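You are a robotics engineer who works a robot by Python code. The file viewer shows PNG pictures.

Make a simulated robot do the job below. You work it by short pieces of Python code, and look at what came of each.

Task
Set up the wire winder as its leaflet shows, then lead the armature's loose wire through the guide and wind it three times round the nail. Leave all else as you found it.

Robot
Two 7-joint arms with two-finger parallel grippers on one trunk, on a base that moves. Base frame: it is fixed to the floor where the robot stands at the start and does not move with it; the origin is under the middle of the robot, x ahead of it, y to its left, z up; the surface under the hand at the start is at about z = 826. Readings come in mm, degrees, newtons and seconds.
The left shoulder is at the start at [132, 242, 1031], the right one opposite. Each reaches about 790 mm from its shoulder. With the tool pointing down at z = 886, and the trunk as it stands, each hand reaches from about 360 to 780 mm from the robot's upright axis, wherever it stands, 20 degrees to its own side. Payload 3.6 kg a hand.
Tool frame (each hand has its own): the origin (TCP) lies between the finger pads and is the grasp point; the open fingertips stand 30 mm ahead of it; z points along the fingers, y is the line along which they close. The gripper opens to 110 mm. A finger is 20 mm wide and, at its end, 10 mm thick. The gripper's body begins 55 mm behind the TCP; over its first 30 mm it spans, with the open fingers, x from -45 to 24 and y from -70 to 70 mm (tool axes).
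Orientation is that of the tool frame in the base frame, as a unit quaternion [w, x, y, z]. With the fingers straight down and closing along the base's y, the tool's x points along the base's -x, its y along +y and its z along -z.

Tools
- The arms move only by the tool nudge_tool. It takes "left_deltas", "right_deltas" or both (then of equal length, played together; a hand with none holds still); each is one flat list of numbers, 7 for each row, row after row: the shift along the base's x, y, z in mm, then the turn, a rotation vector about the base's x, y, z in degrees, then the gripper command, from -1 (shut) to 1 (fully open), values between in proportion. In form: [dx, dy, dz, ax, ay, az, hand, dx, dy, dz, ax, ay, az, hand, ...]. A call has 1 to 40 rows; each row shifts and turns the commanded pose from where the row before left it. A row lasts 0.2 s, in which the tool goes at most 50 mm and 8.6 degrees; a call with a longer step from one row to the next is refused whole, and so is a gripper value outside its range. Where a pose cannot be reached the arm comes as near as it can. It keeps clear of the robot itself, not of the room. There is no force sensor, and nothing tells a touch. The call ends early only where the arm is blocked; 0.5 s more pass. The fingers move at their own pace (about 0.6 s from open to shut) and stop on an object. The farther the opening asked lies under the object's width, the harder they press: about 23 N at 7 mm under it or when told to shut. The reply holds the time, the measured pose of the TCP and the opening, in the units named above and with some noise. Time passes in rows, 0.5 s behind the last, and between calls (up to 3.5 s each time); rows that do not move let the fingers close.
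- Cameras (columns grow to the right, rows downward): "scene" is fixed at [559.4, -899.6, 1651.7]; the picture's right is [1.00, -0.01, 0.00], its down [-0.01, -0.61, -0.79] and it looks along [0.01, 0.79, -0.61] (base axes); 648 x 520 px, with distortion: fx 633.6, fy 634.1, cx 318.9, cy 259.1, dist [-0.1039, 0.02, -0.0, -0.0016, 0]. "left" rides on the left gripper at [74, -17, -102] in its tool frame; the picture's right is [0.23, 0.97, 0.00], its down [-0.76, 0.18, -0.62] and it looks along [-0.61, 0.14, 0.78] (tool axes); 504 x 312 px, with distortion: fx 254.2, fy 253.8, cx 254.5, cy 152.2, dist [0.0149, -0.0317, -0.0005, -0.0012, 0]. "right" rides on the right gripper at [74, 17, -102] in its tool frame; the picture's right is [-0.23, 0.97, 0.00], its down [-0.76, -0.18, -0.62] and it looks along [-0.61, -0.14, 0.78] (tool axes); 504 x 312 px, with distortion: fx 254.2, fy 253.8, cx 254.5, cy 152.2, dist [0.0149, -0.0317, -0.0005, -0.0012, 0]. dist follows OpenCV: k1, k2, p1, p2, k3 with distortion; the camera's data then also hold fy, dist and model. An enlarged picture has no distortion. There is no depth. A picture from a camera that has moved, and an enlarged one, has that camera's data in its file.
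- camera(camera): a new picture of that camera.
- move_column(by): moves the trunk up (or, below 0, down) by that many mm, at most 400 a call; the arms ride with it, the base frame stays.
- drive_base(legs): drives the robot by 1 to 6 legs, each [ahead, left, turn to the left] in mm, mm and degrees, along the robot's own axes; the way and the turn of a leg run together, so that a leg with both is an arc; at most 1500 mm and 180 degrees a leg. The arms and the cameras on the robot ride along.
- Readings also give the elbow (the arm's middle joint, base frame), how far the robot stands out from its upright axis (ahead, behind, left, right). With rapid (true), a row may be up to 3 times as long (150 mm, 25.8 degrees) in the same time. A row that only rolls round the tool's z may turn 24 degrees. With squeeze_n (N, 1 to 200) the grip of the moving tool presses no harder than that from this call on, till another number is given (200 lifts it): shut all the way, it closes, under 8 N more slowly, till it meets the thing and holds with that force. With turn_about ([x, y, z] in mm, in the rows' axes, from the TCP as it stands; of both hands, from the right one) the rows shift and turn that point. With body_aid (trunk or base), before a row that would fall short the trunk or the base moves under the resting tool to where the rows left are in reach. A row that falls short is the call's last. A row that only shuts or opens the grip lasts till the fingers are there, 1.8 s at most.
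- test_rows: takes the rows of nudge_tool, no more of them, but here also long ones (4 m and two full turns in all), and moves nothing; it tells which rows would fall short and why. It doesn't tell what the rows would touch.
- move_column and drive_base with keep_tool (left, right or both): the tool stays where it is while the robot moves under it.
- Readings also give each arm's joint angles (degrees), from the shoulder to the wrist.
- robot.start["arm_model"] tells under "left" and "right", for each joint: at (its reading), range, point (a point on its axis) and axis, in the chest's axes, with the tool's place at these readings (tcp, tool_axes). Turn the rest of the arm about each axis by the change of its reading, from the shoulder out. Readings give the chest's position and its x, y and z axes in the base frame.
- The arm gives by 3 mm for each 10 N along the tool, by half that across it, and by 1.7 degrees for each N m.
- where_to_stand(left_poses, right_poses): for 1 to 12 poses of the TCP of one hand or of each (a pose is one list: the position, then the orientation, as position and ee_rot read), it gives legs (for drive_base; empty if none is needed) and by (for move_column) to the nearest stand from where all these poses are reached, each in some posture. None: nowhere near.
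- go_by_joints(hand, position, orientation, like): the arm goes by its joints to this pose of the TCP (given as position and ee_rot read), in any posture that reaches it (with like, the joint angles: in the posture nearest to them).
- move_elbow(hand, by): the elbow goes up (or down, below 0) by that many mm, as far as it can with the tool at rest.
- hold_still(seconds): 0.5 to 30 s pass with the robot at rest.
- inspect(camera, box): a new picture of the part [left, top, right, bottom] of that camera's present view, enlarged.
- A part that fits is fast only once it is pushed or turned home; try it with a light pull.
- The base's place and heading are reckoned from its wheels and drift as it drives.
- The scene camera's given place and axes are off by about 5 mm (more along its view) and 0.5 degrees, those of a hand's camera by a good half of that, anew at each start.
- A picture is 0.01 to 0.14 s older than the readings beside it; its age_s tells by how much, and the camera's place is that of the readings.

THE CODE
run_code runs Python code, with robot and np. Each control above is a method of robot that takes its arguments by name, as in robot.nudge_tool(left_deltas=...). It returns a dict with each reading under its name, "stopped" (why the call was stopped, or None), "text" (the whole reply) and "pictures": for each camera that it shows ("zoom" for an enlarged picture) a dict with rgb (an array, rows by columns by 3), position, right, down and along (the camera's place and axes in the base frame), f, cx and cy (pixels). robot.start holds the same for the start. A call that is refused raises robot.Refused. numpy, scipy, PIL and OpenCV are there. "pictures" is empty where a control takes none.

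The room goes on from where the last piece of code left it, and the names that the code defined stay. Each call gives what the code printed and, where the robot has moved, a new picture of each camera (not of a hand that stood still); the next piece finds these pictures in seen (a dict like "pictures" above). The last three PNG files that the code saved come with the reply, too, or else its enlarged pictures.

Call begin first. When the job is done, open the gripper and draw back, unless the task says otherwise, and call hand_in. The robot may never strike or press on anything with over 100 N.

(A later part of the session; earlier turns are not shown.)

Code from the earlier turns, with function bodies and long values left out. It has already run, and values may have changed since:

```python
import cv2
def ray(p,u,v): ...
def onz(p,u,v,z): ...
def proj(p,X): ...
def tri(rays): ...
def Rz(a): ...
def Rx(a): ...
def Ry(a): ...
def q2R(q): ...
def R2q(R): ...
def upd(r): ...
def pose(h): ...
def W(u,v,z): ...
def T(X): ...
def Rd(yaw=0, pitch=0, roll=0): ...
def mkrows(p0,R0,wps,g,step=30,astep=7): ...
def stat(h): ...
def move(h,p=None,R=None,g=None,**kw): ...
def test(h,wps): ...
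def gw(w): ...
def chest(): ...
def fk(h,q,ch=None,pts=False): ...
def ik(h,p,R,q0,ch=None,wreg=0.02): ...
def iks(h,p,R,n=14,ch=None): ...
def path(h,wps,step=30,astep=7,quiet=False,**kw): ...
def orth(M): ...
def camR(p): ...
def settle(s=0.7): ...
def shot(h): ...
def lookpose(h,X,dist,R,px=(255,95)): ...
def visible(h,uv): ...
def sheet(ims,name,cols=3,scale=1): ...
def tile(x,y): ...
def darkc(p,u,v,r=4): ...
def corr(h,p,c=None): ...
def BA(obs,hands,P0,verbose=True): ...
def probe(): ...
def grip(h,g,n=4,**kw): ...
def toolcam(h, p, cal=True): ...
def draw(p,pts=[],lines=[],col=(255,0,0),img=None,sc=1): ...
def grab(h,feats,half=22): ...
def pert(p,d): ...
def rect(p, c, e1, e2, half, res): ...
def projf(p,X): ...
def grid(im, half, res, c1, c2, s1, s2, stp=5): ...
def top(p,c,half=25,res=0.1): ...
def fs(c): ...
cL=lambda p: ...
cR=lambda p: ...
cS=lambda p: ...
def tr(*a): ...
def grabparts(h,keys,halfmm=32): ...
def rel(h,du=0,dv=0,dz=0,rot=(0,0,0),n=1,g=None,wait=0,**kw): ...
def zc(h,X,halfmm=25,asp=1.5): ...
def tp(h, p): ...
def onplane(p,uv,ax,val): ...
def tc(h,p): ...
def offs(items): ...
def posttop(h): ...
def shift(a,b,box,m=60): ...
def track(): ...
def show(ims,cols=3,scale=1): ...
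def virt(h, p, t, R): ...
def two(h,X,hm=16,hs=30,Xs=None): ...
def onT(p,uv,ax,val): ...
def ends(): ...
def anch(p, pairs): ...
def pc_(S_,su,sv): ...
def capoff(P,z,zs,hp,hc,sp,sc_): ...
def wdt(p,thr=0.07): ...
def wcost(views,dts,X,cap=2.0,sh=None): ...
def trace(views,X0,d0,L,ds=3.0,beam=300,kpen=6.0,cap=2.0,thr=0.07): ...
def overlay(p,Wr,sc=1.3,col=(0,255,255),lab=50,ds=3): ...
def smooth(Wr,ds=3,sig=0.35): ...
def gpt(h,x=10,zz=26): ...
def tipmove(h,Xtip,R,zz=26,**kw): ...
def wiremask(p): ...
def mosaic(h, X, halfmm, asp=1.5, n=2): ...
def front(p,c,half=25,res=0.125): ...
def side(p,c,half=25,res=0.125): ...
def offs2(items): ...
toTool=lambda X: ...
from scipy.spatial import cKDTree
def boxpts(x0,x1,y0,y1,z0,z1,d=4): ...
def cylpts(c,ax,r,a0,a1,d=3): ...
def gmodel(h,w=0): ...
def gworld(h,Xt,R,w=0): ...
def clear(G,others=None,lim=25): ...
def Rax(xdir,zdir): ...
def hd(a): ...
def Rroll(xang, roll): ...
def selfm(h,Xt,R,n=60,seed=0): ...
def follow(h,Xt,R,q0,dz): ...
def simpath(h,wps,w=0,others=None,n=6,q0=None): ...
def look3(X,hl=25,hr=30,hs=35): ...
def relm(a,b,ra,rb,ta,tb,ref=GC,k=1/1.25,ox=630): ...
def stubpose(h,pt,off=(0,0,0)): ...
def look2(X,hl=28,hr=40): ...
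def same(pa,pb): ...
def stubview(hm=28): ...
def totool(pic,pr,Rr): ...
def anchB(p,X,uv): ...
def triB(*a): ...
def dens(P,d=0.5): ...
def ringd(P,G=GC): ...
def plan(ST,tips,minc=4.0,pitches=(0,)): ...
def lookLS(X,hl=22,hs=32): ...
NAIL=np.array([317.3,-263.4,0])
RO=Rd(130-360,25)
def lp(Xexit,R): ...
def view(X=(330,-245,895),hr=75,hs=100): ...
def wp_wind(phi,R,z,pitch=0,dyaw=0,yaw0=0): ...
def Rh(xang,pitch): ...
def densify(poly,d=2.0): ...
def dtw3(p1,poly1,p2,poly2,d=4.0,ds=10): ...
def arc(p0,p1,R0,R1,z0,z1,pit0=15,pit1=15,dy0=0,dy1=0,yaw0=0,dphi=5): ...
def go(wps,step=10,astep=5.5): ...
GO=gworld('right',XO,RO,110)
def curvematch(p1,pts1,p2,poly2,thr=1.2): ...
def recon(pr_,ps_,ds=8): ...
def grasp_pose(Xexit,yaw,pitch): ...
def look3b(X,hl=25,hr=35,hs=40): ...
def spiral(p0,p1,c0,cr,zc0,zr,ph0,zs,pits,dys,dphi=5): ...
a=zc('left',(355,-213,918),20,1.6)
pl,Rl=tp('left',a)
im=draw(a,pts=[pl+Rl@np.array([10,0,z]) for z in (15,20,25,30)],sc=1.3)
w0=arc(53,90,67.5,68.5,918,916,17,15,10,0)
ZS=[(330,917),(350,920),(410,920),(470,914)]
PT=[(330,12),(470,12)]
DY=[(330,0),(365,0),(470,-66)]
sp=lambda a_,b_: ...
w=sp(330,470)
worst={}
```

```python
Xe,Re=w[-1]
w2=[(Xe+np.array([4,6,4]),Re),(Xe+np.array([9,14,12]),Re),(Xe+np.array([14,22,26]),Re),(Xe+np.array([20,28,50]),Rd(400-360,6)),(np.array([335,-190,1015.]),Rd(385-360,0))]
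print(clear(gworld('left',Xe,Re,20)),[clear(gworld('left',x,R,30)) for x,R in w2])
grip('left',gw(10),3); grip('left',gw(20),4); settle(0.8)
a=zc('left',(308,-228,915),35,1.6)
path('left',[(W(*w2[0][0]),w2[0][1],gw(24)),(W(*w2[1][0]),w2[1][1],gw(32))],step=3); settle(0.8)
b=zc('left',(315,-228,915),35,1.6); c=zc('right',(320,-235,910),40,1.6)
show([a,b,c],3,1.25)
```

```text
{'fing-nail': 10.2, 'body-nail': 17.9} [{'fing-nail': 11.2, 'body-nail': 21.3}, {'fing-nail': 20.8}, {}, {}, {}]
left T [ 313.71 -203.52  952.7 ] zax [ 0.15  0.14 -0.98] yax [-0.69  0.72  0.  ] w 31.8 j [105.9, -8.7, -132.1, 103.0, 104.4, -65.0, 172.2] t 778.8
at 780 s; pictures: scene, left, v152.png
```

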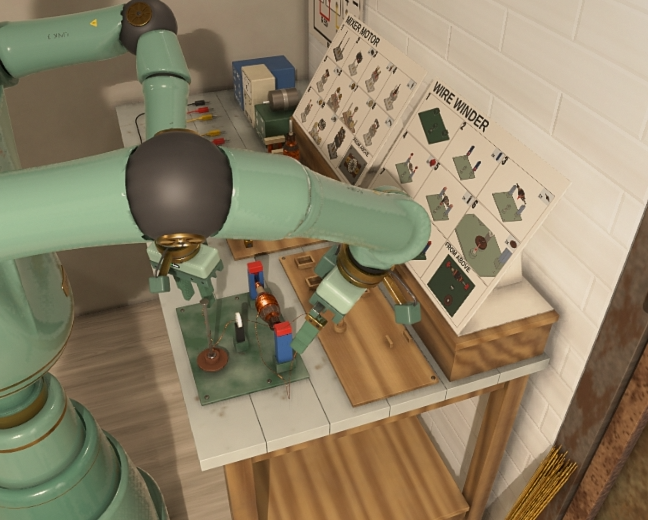

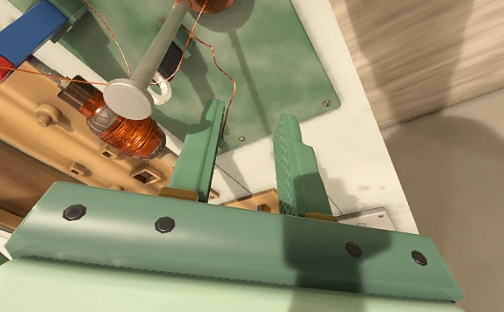

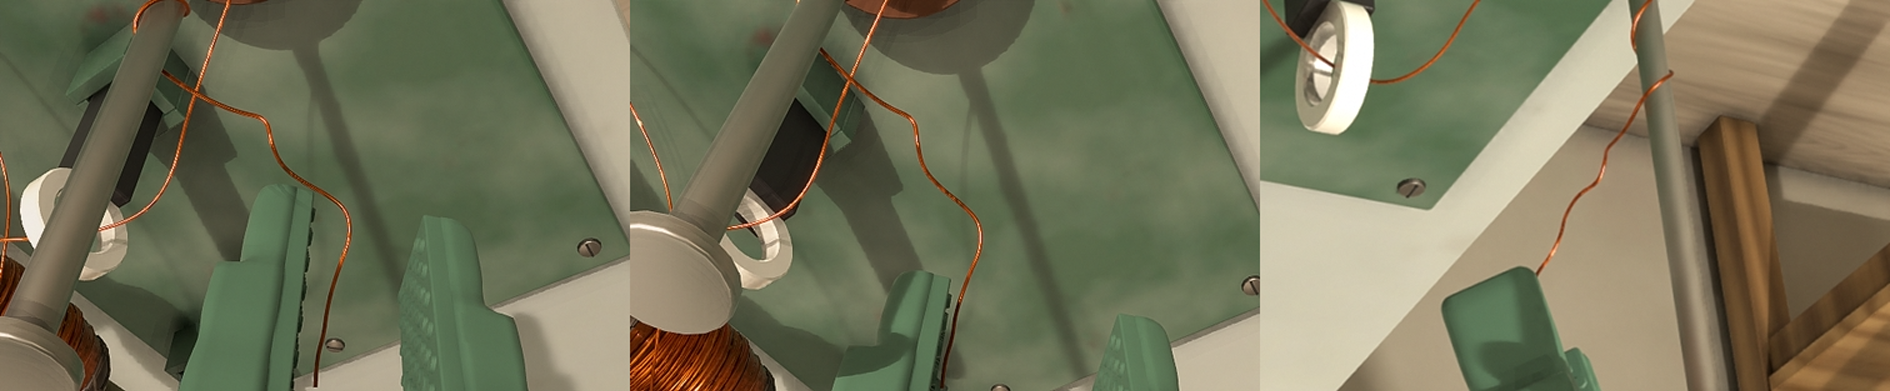

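```python
X1=w2[1][0]
w3=[(X1+np.array([12,-1,1]),Re),(X1+np.array([26,-4,3]),Re)]
print([clear(gworld('left',x,R,40)) for x,R in w3])
path('left',[(W(*x),R,gw(40)) for x,R in w3],step=3); settle(0.8)
b=zc('left',(330,-220,918),35,1.6)
path('left',[(W(*(w3[1][0]+np.array([4,3,20]))),Re),(W(350,-195,1015),Rd(390-360,0))],step=5,astep=3); settle(1.5)
show([b],1)
mR,mS,kr,ks=view((330,-238,905),55,65)
```

```text
[{'fing-nail': 24.2}, {'fing-guide': 21.5}]
left T [ 339.72 -207.47  955.1 ] zax [ 0.15  0.14 -0.98] yax [-0.7   0.72  0.  ] w 39.9 j [105.0, -7.8, -131.4, 97.8, 107.3, -66.1, 166.0] t 782.1
left T [ 348.6  -194.32 1015.7 ] zax [ 0.  0. -1.] yax [-0.5   0.87  0.  ] w 39.9 j [107.4, 6.1, -121.9, 101.9, 117.0, -68.3, 138.6] t 786.1
at 788 s; pictures: scene, left, v153.png, v154.png
```

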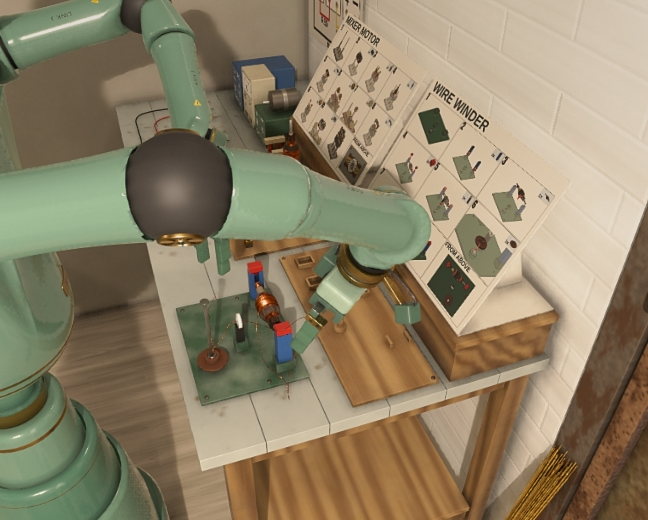

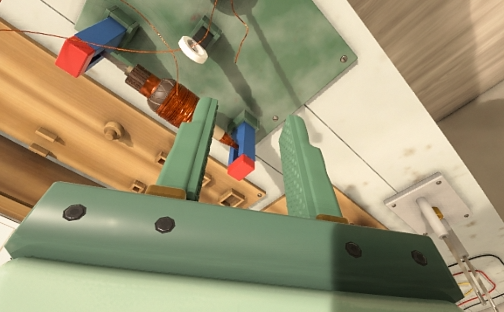

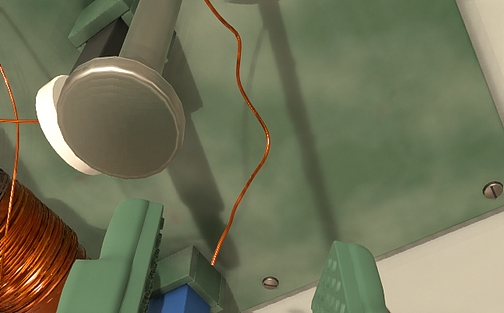

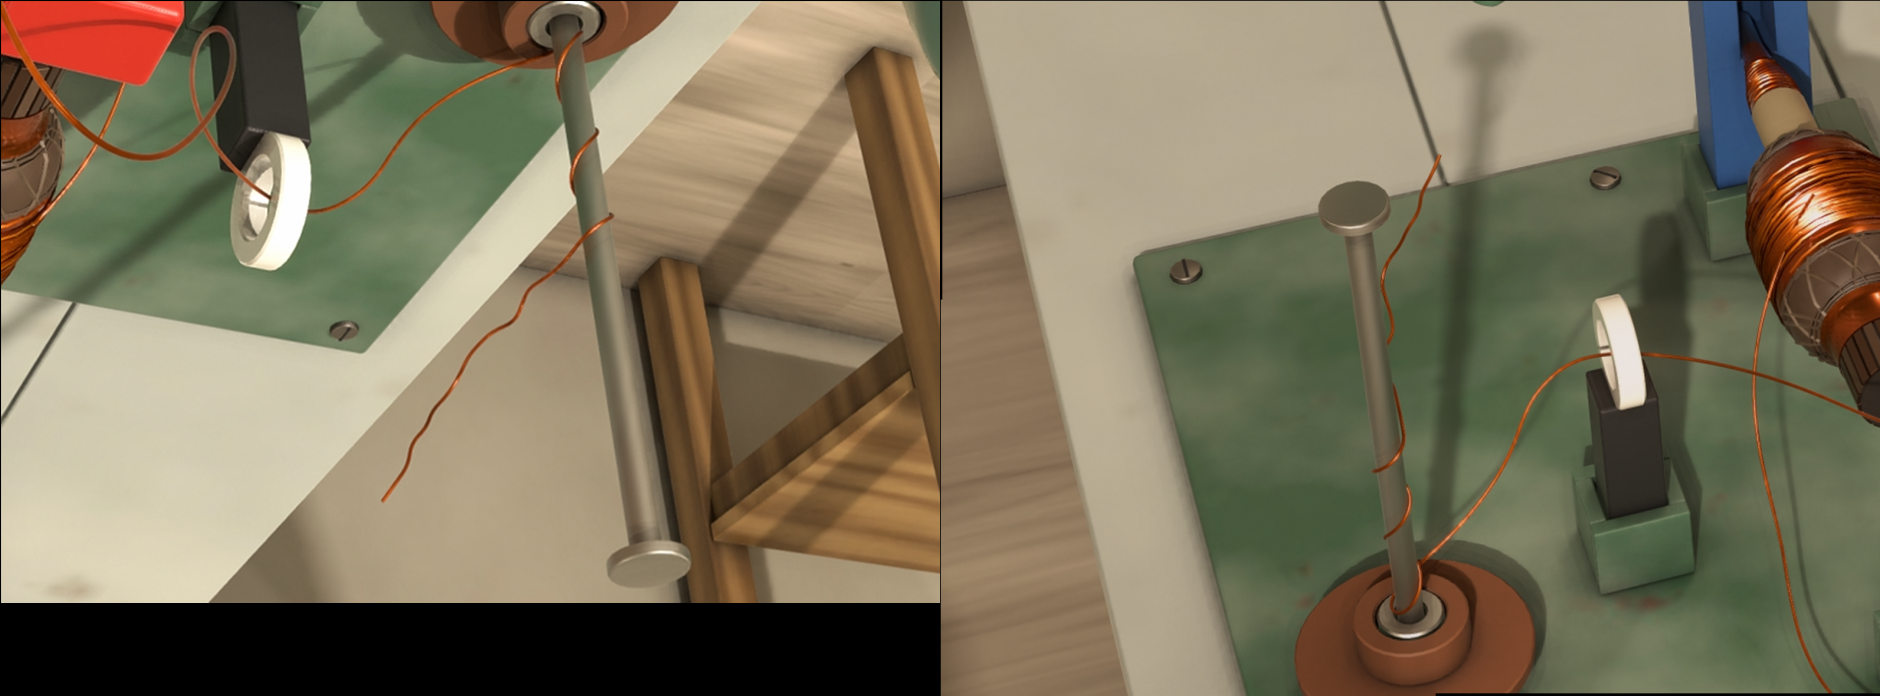

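```python
Wt=recon([(612,215),(595,228),(572,252),(548,276),(528,291),(521,308),(514,321),(495,332),(475,349),(462,370),(453,387),(437,405),(425,425),(413,442),(408,462),(396,484),(383,502)],
 [(1375,471),(1388,468),(1400,455),(1403,430),(1399,400),(1392,378),(1388,352),(1392,332),(1390,312),(1384,290),(1384,268),(1392,250),(1404,235),(1415,212),(1423,192),(1432,172),(1440,156)],ds=6)
print('incoming')
Wi=recon([(272,199),(310,211),(340,205),(370,183),(395,150),(425,115),(465,88),(510,67),(548,55)],
 [(1635,354),(1595,355),(1565,367),(1540,391),(1523,425),(1505,466),(1475,510),(1445,542),(1422,563)],ds=8)
```

```text
err 0.14 1.31
0 [ 313.9 -264.8  897.8] R 4 phi -158 head -21 slope 39
6 [ 318.1 -266.4  901.5] R 3 phi -75 head 19 slope 42
12 [ 320.9 -262.4  904.4] R 4 phi 15 head 69 slope 22
18 [ 321.9 -256.7  905.7] R 8 phi 56 head 83 slope 4
24 [ 322.3 -250.7  905.2] R 14 phi 68 head 88 slope -4
30 [ 322.3 -244.8  904.9] R 19 phi 75 head 88 slope 14
36 [ 322.7 -239.7  908. ] R 24 phi 77 head 78 slope 16
42 [ 324.6 -234.1  908.1] R 30 phi 76 head 75 slope 4
48 [ 325.7 -228.3  908.8] R 36 phi 77 head 85 slope 12
54 [ 325.7 -222.5  910.5] R 42 phi 78 head 83 slope 23
60 [ 327.1 -217.6  913.5] R 47 phi 78 head 53 slope 45
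66 [ 330.3 -216.5  917.9] R 49 phi 75 head 6 slope 55
72 [ 333.6 -216.8  922.8] R 49 phi 71 head -1 slope 60
78 [ 336.2 -216.5  928.1] R 51 phi 68 head 3 slope 65
84 [ 338.7 -216.5  933.5] R 51 phi 65 head 13 slope 60
90 [ 341.9 -215.2  938.3] R 54 phi 63 head 20 slope 54
96 [ 342.5 -215.1  939.1] R 54 phi 62 head 8 slope 55
incoming
err 0.51 5.07
0 [ 375.8 -244.8  895.3] R 61 phi 18 head 125 slope -29
8 [ 372.2 -239.5  891.6] R 60 phi 24 head 120 slope -33
16 [ 369.3 -233.6  886.9] R 60 phi 30 head 150 slope -23
24 [ 363.1 -234.2  887.2] R 54 phi 33 head -164 slope -6
32 [ 356.3 -237.4  885.6] R 47 phi 34 head -152 slope -26
40 [ 351.  -240.6  880.5] R 41 phi 34 head -149 slope -46
48 [ 346.9 -243.   874.1] R 36 phi 35 head -154 slope -53
56 [ 342.4 -244.7  867.8] R 31 phi 37 head -161 slope -48
64 [ 336.9 -246.5  862.3] R 26 phi 41 head -164 slope -40
72 [ 330.6 -248.   857.5] R 20 phi 49 head -163 slope -32
80 [ 324.2 -250.4  854. ] R 15 phi 62 head -136 slope -2
88 [ 321.8 -256.6  857.2] R 8 phi 56 head -105 slope 30
96 [ 321.4 -260.7  860.1] R 5 phi 33 head -96 slope 36
at 788 s; pictures: none, as the robot has not moved
```

```python
def peg(phi,R=36,ztip=900.5):
    return NAIL+R*hd(phi)+np.array([0,0,ztip+30]),Rd(phi+180-360,0)
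Xp,Rp=peg(42)
print(clear(gworld('left',Xp,Rp,0)))
wire=np.vstack([dens(Wt,1),dens(Wi[:11],1)]); 
print('wire clearance on descent',min(cKDTree(gworld('left',Xp+np.array([0,0,dz]),Rp,0)['fing']).query(wire)[0].min() for dz in (0,10,20,30,40)))
path('left',[(W(350,-215,1020),Rd(310-360,0),-1),(W(Xp[0],Xp[1],1015),Rp)],step=15,astep=8)
path('left',[(W(*(Xp+np.array([0,0,25]))),Rp)],step=8); settle(0.5)
a,b,c=look3b((335,-240,912),40,40,45)
test('left',[(W(*x),R) for x,R in [peg(p) for p in (42,80,120,150,175)]])
```

```text
{'fing-guide': 12.3, 'fing-nail': 17.5, 'body-nail': 13.5}
wire clearance on descent 5.294001516391158
left T [ 345.19 -240.57 1014.7 ] zax [-0.  0. -1.] yax [ 0.67 -0.75 -0.  ] w 0.0 j [87.5, 5.4, -99.8, 95.0, 112.0, -96.3, -18.0] t 792.3
left T [ 344.22 -238.77  955.6 ] zax [-0.  0. -1.] yax [ 0.67 -0.74 -0.  ] w 0.0 j [80.3, 4.7, -102.4, 91.0, 103.4, -92.1, -20.9] t 794.2
every row is in reach
at 795 s; pictures: scene, left, v155.png
```

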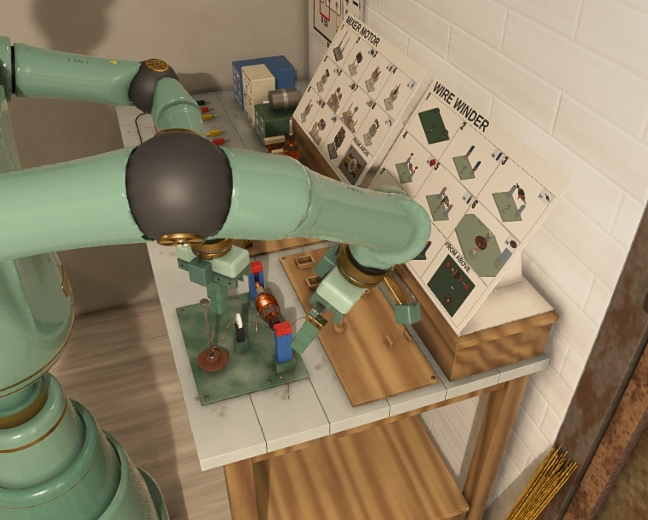

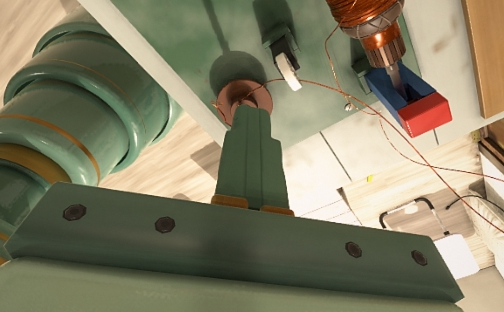

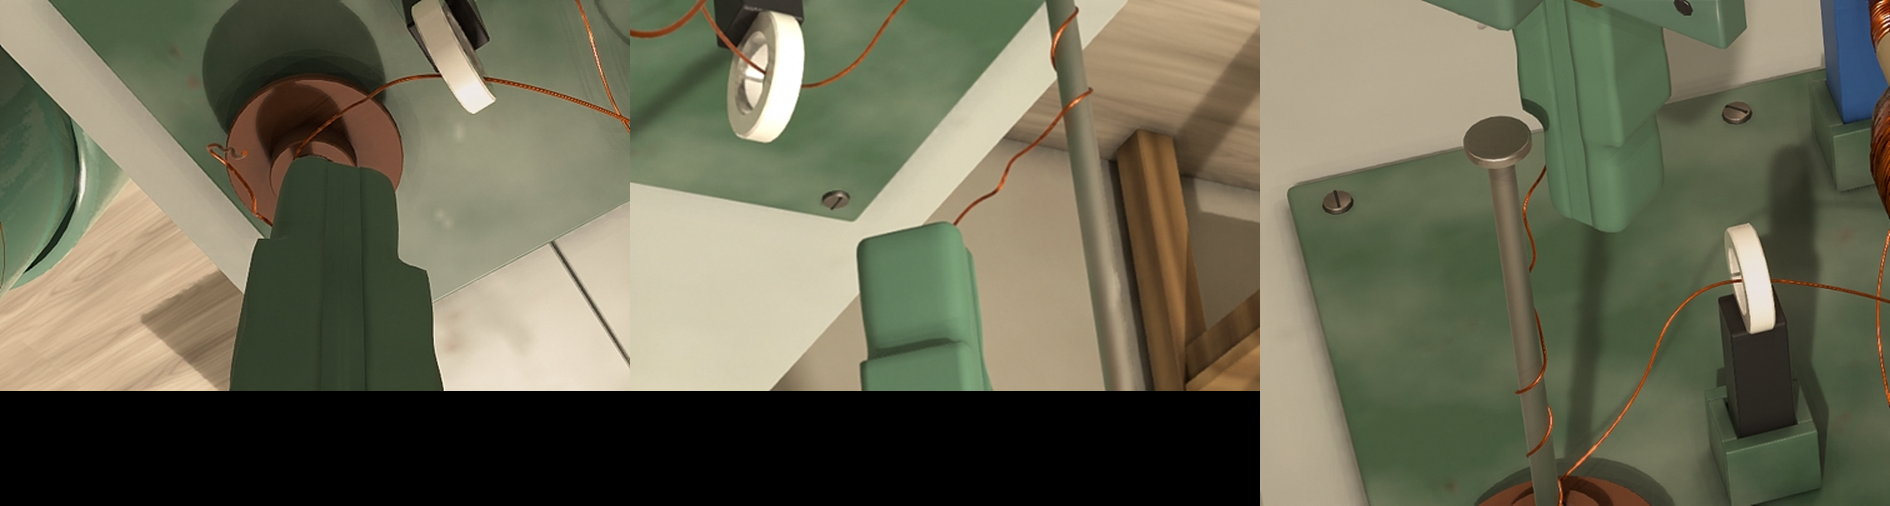

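```python
path('left',[(W(*Xp),Rp)],step=5)
path('left',[(W(*x),R) for x,R in [peg(p,36-(p-42)*4/120) for p in np.arange(48,121,6)]],step=5,astep=4); settle(0.6)
mR,mS,kr,ks=view((322,-248,900),50,60)
```

```text
left T [ 343.66 -237.62  930.6 ] zax [-0.  0. -1.] yax [ 0.67 -0.74 -0.  ] w 0.0 j [77.3, 4.2, -103.3, 88.3, 100.1, -90.1, -22.8] t 796.2
MISS [ 0.21 -2.16 -0.3 ] | ["left joints allow a turn about the tool's z of: [230.0, -110.0]", 'trunk travel left (down, up): [-412.0, 352.0]']
left T [ 300.81 -236.64  930.2 ] zax [ 0.01  0.   -1.  ] yax [0.86 0.5  0.01] w 0.0 j [81.1, 3.7, -109.8, 97.4, 98.4, -85.3, 63.8] t 801.9
at 802 s; pictures: scene, left, v156.png
```

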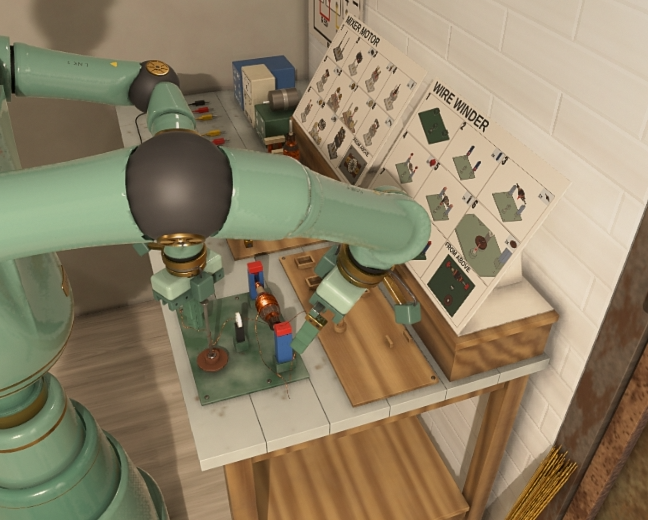

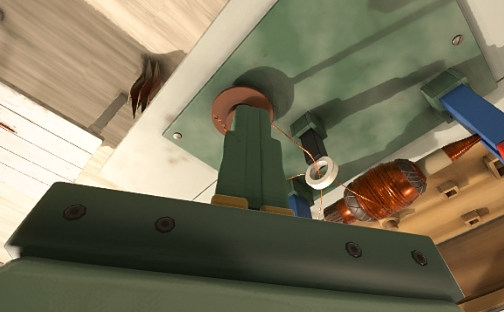

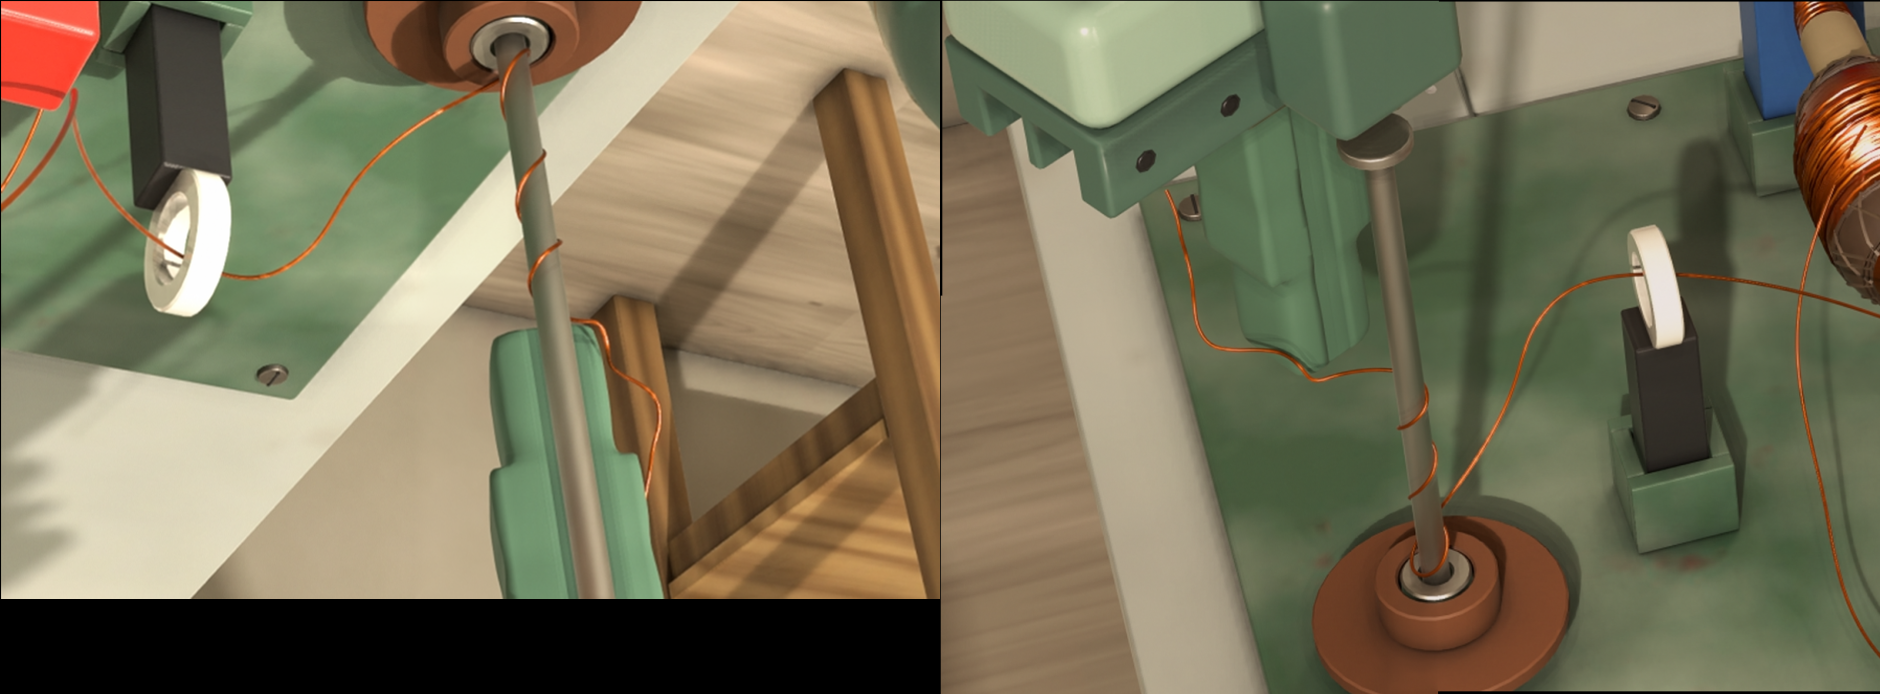

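```python
path('left',[(W(*peg(116,33.5,900.5)[0]),peg(116)[1]),(W(*peg(116,33.5,896.5)[0]),peg(116)[1])],step=2)
path('left',[(W(*x),R) for x,R in [peg(p,33.5-(p-116)*1.5/44,896.5) for p in np.arange(121,162,5)]],step=5,astep=4); settle(0.8)
mR,mS,kr,ks=view((315,-252,900),50,60)
```

```text
left T [ 303.05 -231.9   927.1 ] zax [ 0. -0. -1.] yax [0.9  0.44 0.  ] w 0.0 j [80.6, 4.5, -109.8, 97.4, 97.9, -85.2, 59.4] t 803.6
left T [ 286.06 -252.44  925.2 ] zax [-0.    0.01 -1.  ] yax [0.33 0.94 0.  ] w 0.0 j [82.4, -0.4, -112.4, 96.0, 99.4, -82.7, 105.9] t 807.5
at 808 s; pictures: scene, left, v157.png
```

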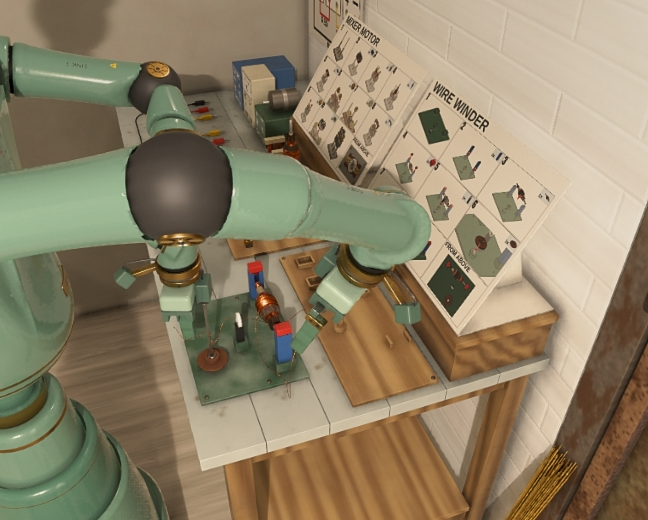

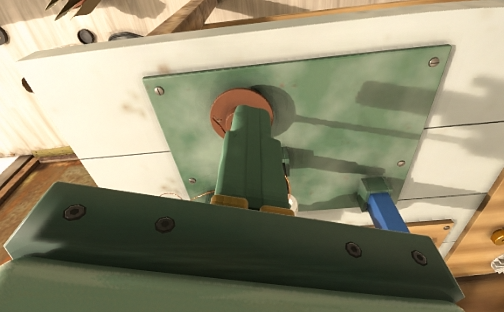

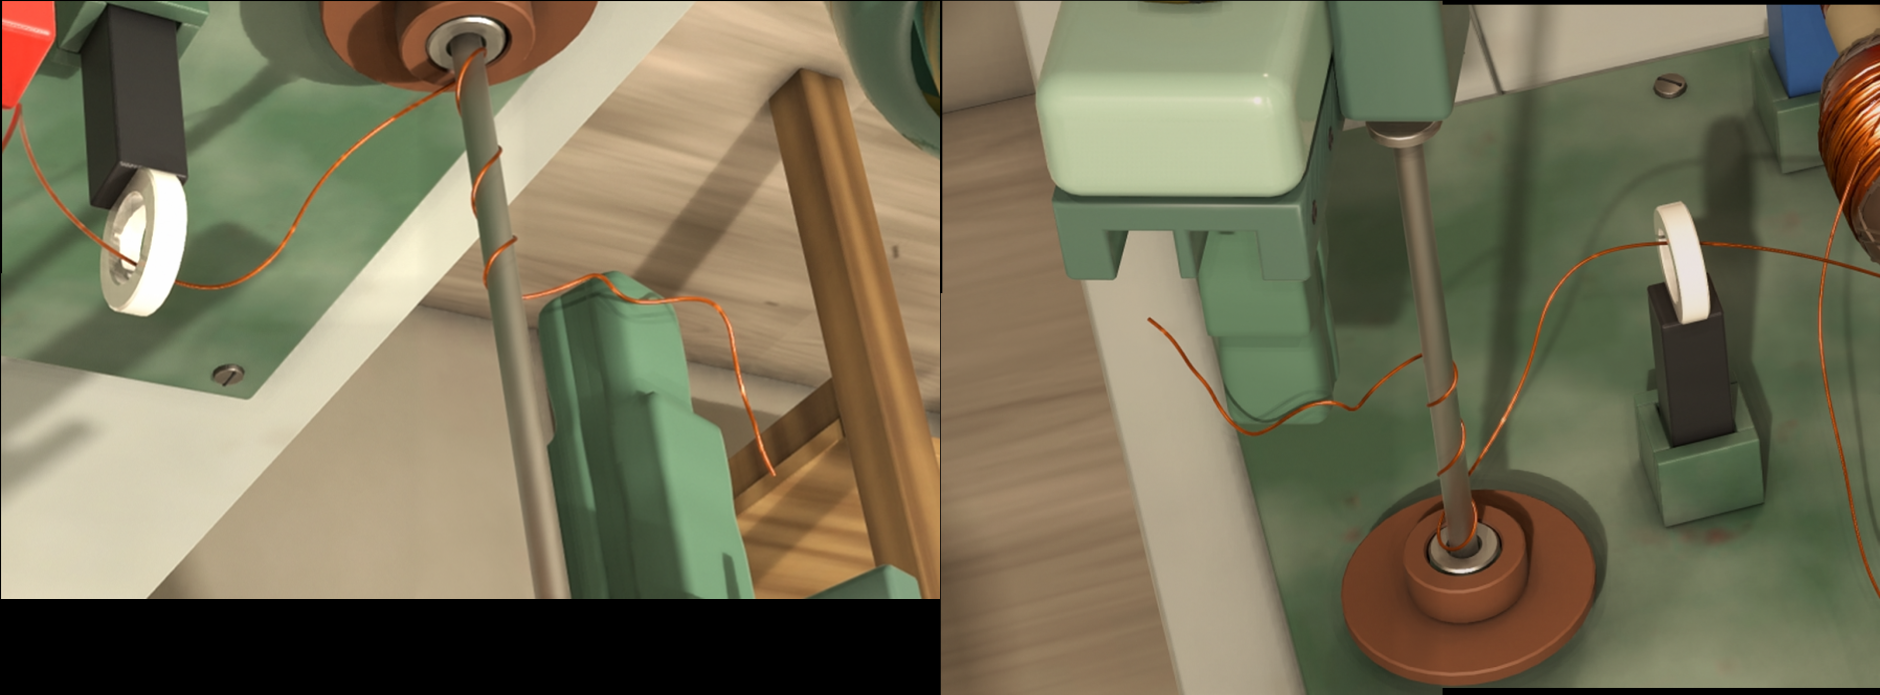

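```python
path('left',[(W(*x),R) for x,R in [peg(p,33+(160-p)*2/70,897+(160-p)*2/70) for p in np.arange(154,89,-8)]],step=6,astep=4); settle(1.2)
mR,mS,kr,ks=view((312,-250,902),50,60)
```

```text
left T [ 317.35 -229.88  928.9 ] zax [-0. -0. -1.] yax [ 1.  0. -0.] w 0.0 j [80.0, 5.3, -107.9, 95.0, 99.2, -86.3, 29.9] t 812.6
at 814 s; pictures: scene, left, v158.png
```

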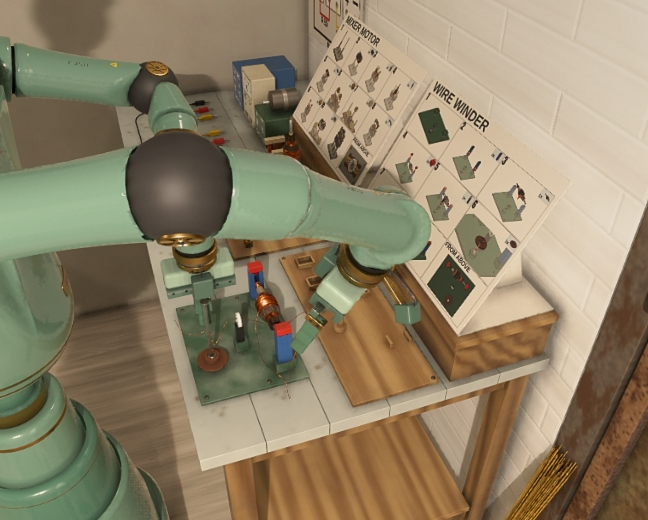

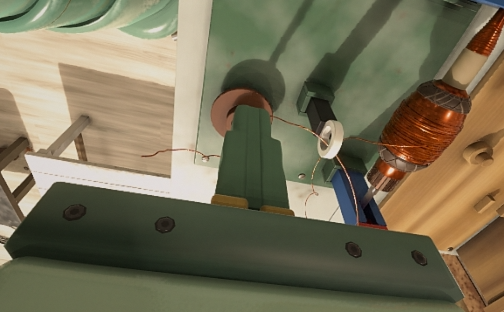

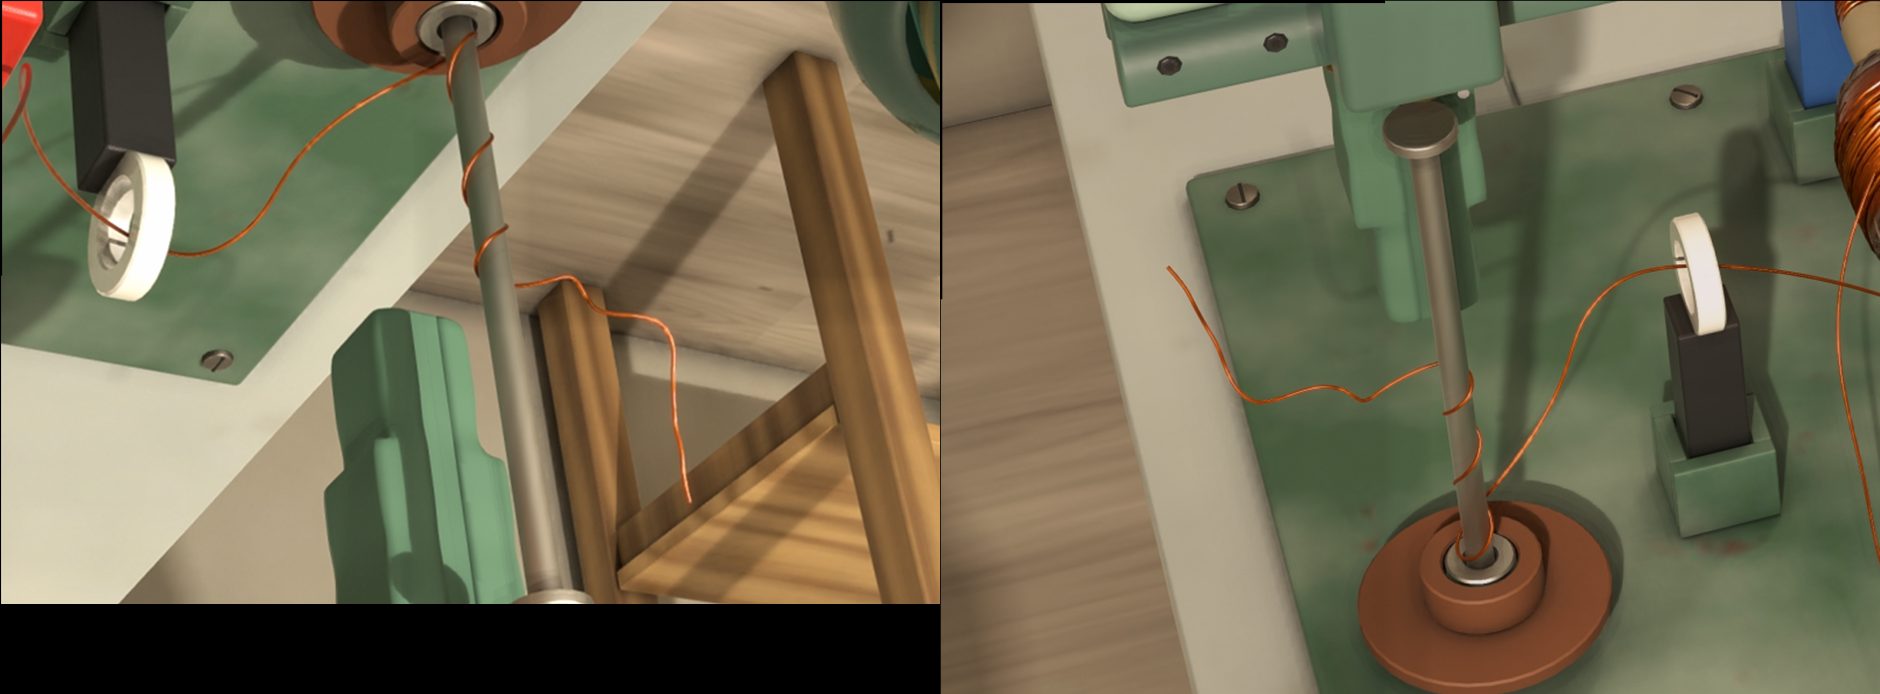

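```python
Xq,Rq=peg(90,35,899)
path('left',[(W(*(Xq+np.array([0,6,30]))),Rq),(W(*(Xq+np.array([0,25,100]))),Rq)],step=8)
path('left',[(W(300,-130,1060),Rd(290-360,0),1)],step=15,astep=5); settle(3)
mR,mS,kr,ks=view((322,-252,905),58,65)
```

```text
left T [ 316.5  -202.46 1029.2 ] zax [-0.  0. -1.] yax [ 1.   -0.01 -0.  ] w 0.0 j [93.4, 11.4, -103.9, 107.3, 112.8, -92.1, 33.9] t 817.0
left T [ 301.74 -130.64 1060.5 ] zax [ 0.01 -0.   -1.  ] yax [0.94 0.34 0.  ] w 109.6 j [100.9, 24.9, -106.5, 122.1, 114.3, -89.4, 53.1] t 818.7
at 822 s; pictures: scene, left, v159.png
```

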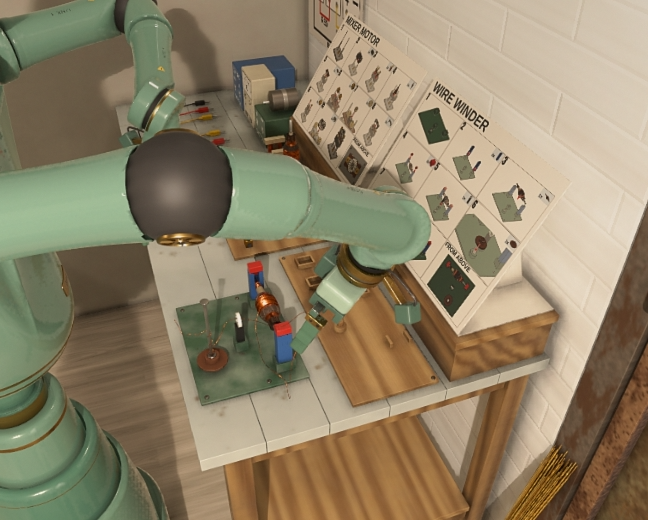

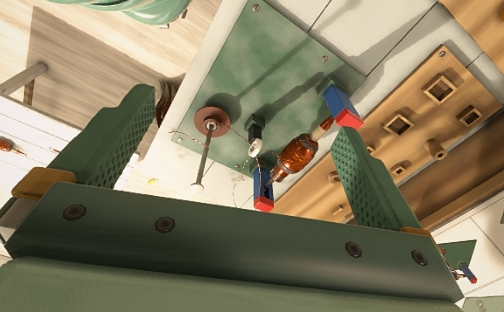

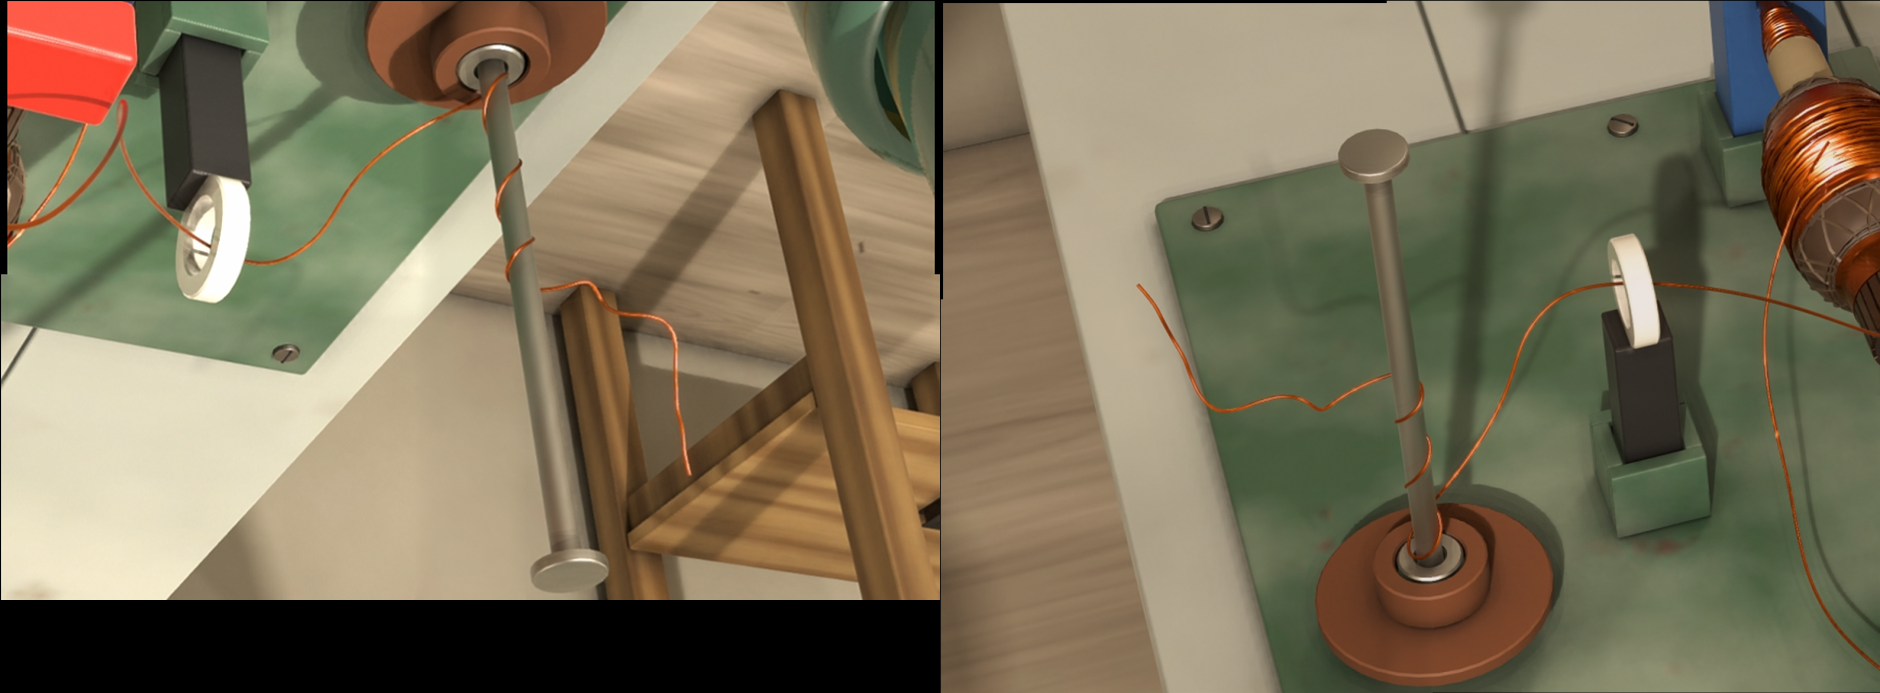

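```python
Wt=recon([(542,289),(562,287),(580,282),(594,286),(603,303),(620,313),(650,316),(670,326),(677,350),(677,390),(679,420),(684,447),(689,473)],
 [(1389,376),(1365,383),(1340,398),(1322,409),(1306,400),(1285,396),(1250,404),(1220,410),(1200,395),(1185,362),(1168,330),(1154,305),(1138,285)],ds=8)
print('head',tr((mR,(569*kr,574*kr)),(mS,((1373-941)*ks,151*ks))),'foot',tr((mR,(491*kr,67*kr)),(mS,((1428-941)*ks,554*ks))),'ring',tr((mR,(213*kr,239*kr)),(mS,((1634-941)*ks,291*ks))))
mL=mosaic('left',(335,-255,890),50,1.4,2); mL2=mosaic('left',(400,-240,890),85,1.4,2)
show([mL,mL2],2)
```

```text
err 0.66 2.38
0 [ 313.4 -264.1  908.4] R 4 phi -170 head 129 slope -35
8 [ 309.3 -258.9  903.8] R 9 phi 151 head 138 slope -35
16 [ 304.5 -256.1  900. ] R 15 phi 150 head -167 slope -13
24 [ 299.1 -261.3  901.3] R 18 phi 173 head -145 slope 33
32 [ 295.  -262.6  907.5] R 22 phi 178 head 159 slope 19
40 [ 290.3 -257.8  904.6] R 28 phi 168 head 136 slope -27
48 [ 285.4 -253.5  900.9] R 33 phi 163 head 180 slope -4
56 [ 279.5 -257.7  903.9] R 38 phi 172 head -155 slope 36
64 [ 275.1 -258.3  909.2] R 43 phi 173 head 148 slope 55
72 [ 272.7 -253.6  915. ] R 46 phi 168 head 116 slope 52
80 [ 270.9 -249.6  921.7] R 48 phi 163 head 121 slope 61
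88 [ 268.7 -247.   928.9] R 51 phi 161 head 127 slope 53
96 [ 266.1 -243.3  932.4] R 55 phi 159 head 126 slope 37
head (array([ 317.08, -263.55,  972.98]), array([0.7, 0.7])) foot (array([ 316.75, -263.04,  850.66]), array([1.23, 1.23])) ring (array([ 373.62, -236.46,  891.13]), array([0.58, 0.58]))
at 822 s; pictures: v160.png
```

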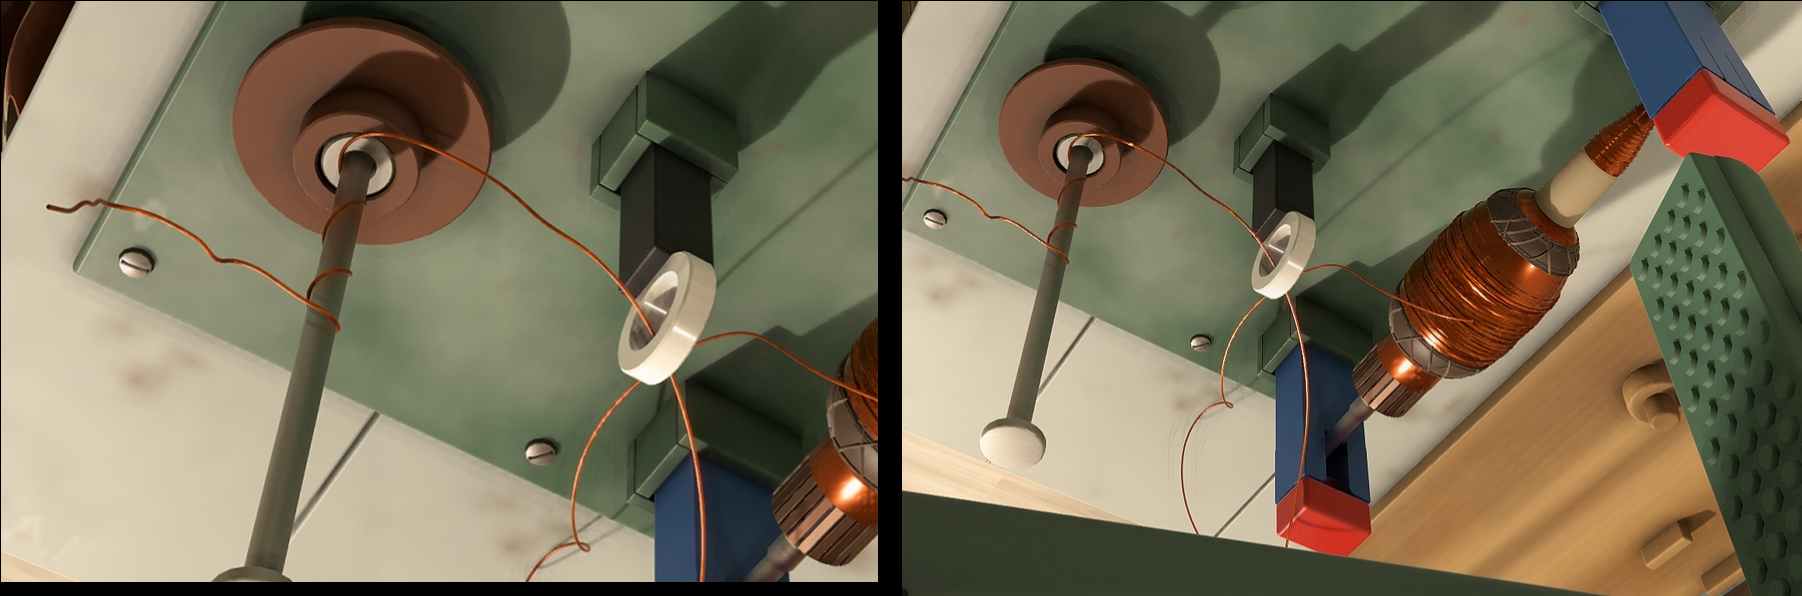

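```python
c1=zc('scene',(433.4,-132.6,895),38,1.25); c2=zc('scene',(433.4,-305.5,895),38,1.25); c3=zc('scene',(373.8,-237,868),45,1.25)
show([c1,c2,c3],3)
r2=zc('right',(433.4,-305.5,900),30,1.6); l1=zc('left',(433.4,-132.6,900),30,1.6); l2=zc('left',(433.4,-305.5,895),32,1.6)
show([r2,l1,l2],3,1.25)
```

```text
at 822 s; pictures: v161.png, v162.png
```

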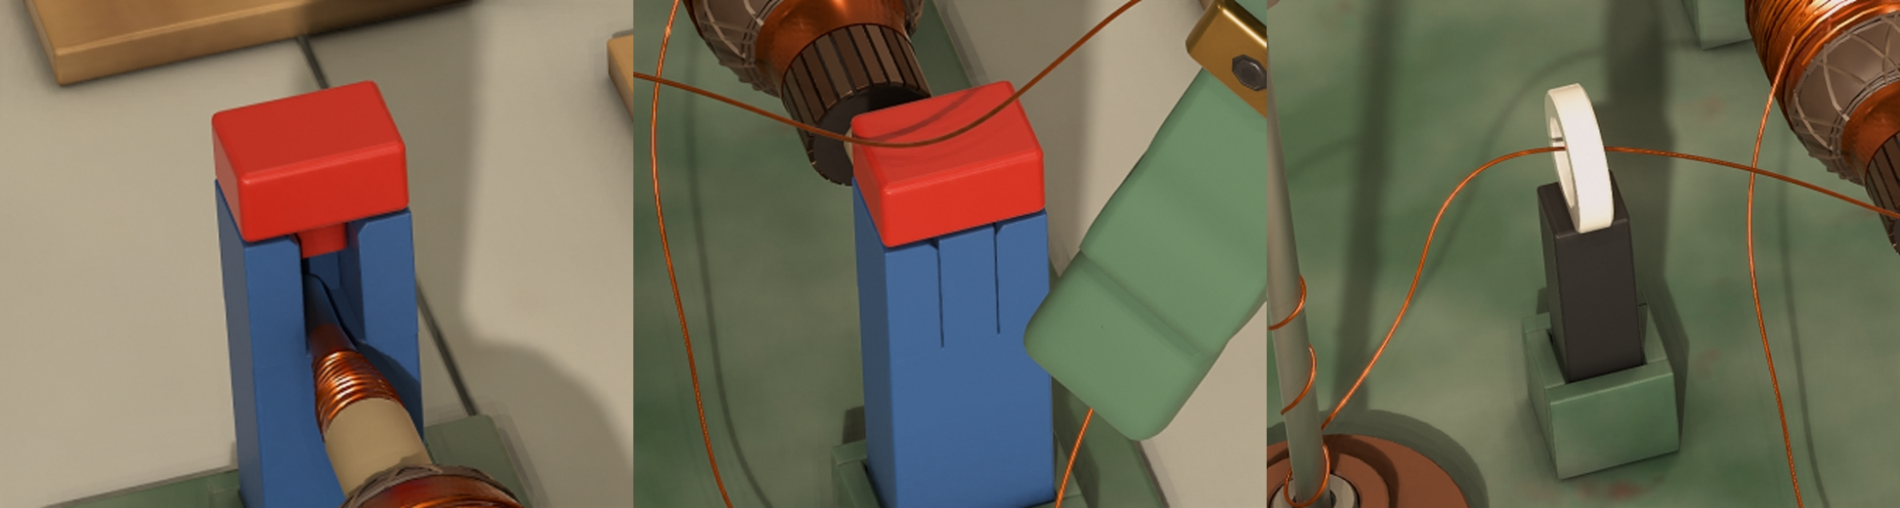

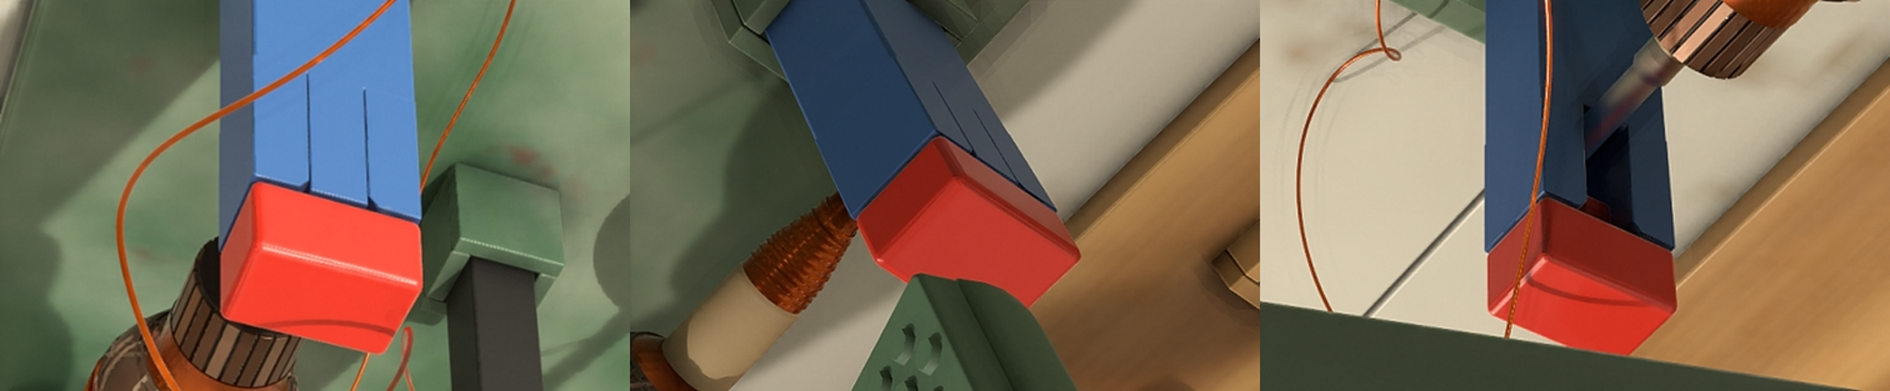

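```python
path('right',[(W(455,-470,1120),RO),(W(400,-620,1170),Rd(150-360,15))],step=20,astep=5)
path('left',[(W(300,-60,1130),Rd(290-360,0))],step=20,astep=5)
r=robot.move_elbow(hand='right',by=60); upd(r)
robot.hold_still(seconds=10)
stat('left'); stat('right')
s0=robot.start['pictures']['scene']['rgb']; s1=shot('scene')['rgb']
show([cv2.resize(s0,None,fx=1.45,fy=1.45,interpolation=cv2.INTER_CUBIC),cv2.resize(s1,None,fx=1.45,fy=1.45,interpolation=cv2.INTER_CUBIC)],2)
mS=mosaic('scene',(375,-275,890),115,1.35,2); show([mS],1)
```

```text
MISS [0.17 0.08 2.8 ] | ["right joints allow a turn about the tool's z of: [170.0, -180.0]", 'trunk travel left (down, up): [-405.0, 358.0]']
right T [ 400.17 -619.92 1172.8 ] zax [-0.23  0.13 -0.97] yax [-0.49 -0.87  0.  ] w 109.9 j [127.7, 61.3, -126.1, 84.3, -103.3, 118.5, 6.7] t 824.8
MISS [-1.6   0.27 -2.3 ] | ["left joints allow a turn about the tool's z of: [260.0, -160.0]", 'trunk travel left (down, up): [-405.0, 358.0]']
left T [ 298.4   -59.73 1127.7 ] zax [-0.    0.01 -1.  ] yax [0.94 0.35 0.  ] w 109.6 j [113.2, 40.0, -104.0, 130.1, 129.3, -95.7, 46.9] t 826.4
left T [ 298.47  -59.85 1127.7 ] zax [-0.    0.01 -1.  ] yax [0.94 0.35 0.  ] w 109.6 j [112.9, 39.9, -104.2, 130.0, 128.9, -95.6, 46.9] t 827.5
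right T [ 400.04 -620.3  1172.5 ] zax [-0.23  0.13 -0.97] yax [-0.49 -0.87  0.  ] w 109.9 j [138.4, 55.3, -145.4, 84.2, -88.2, 107.1, 8.0] t 827.5
at 837 s; pictures: scene, right, left, v163.png, v164.png
```

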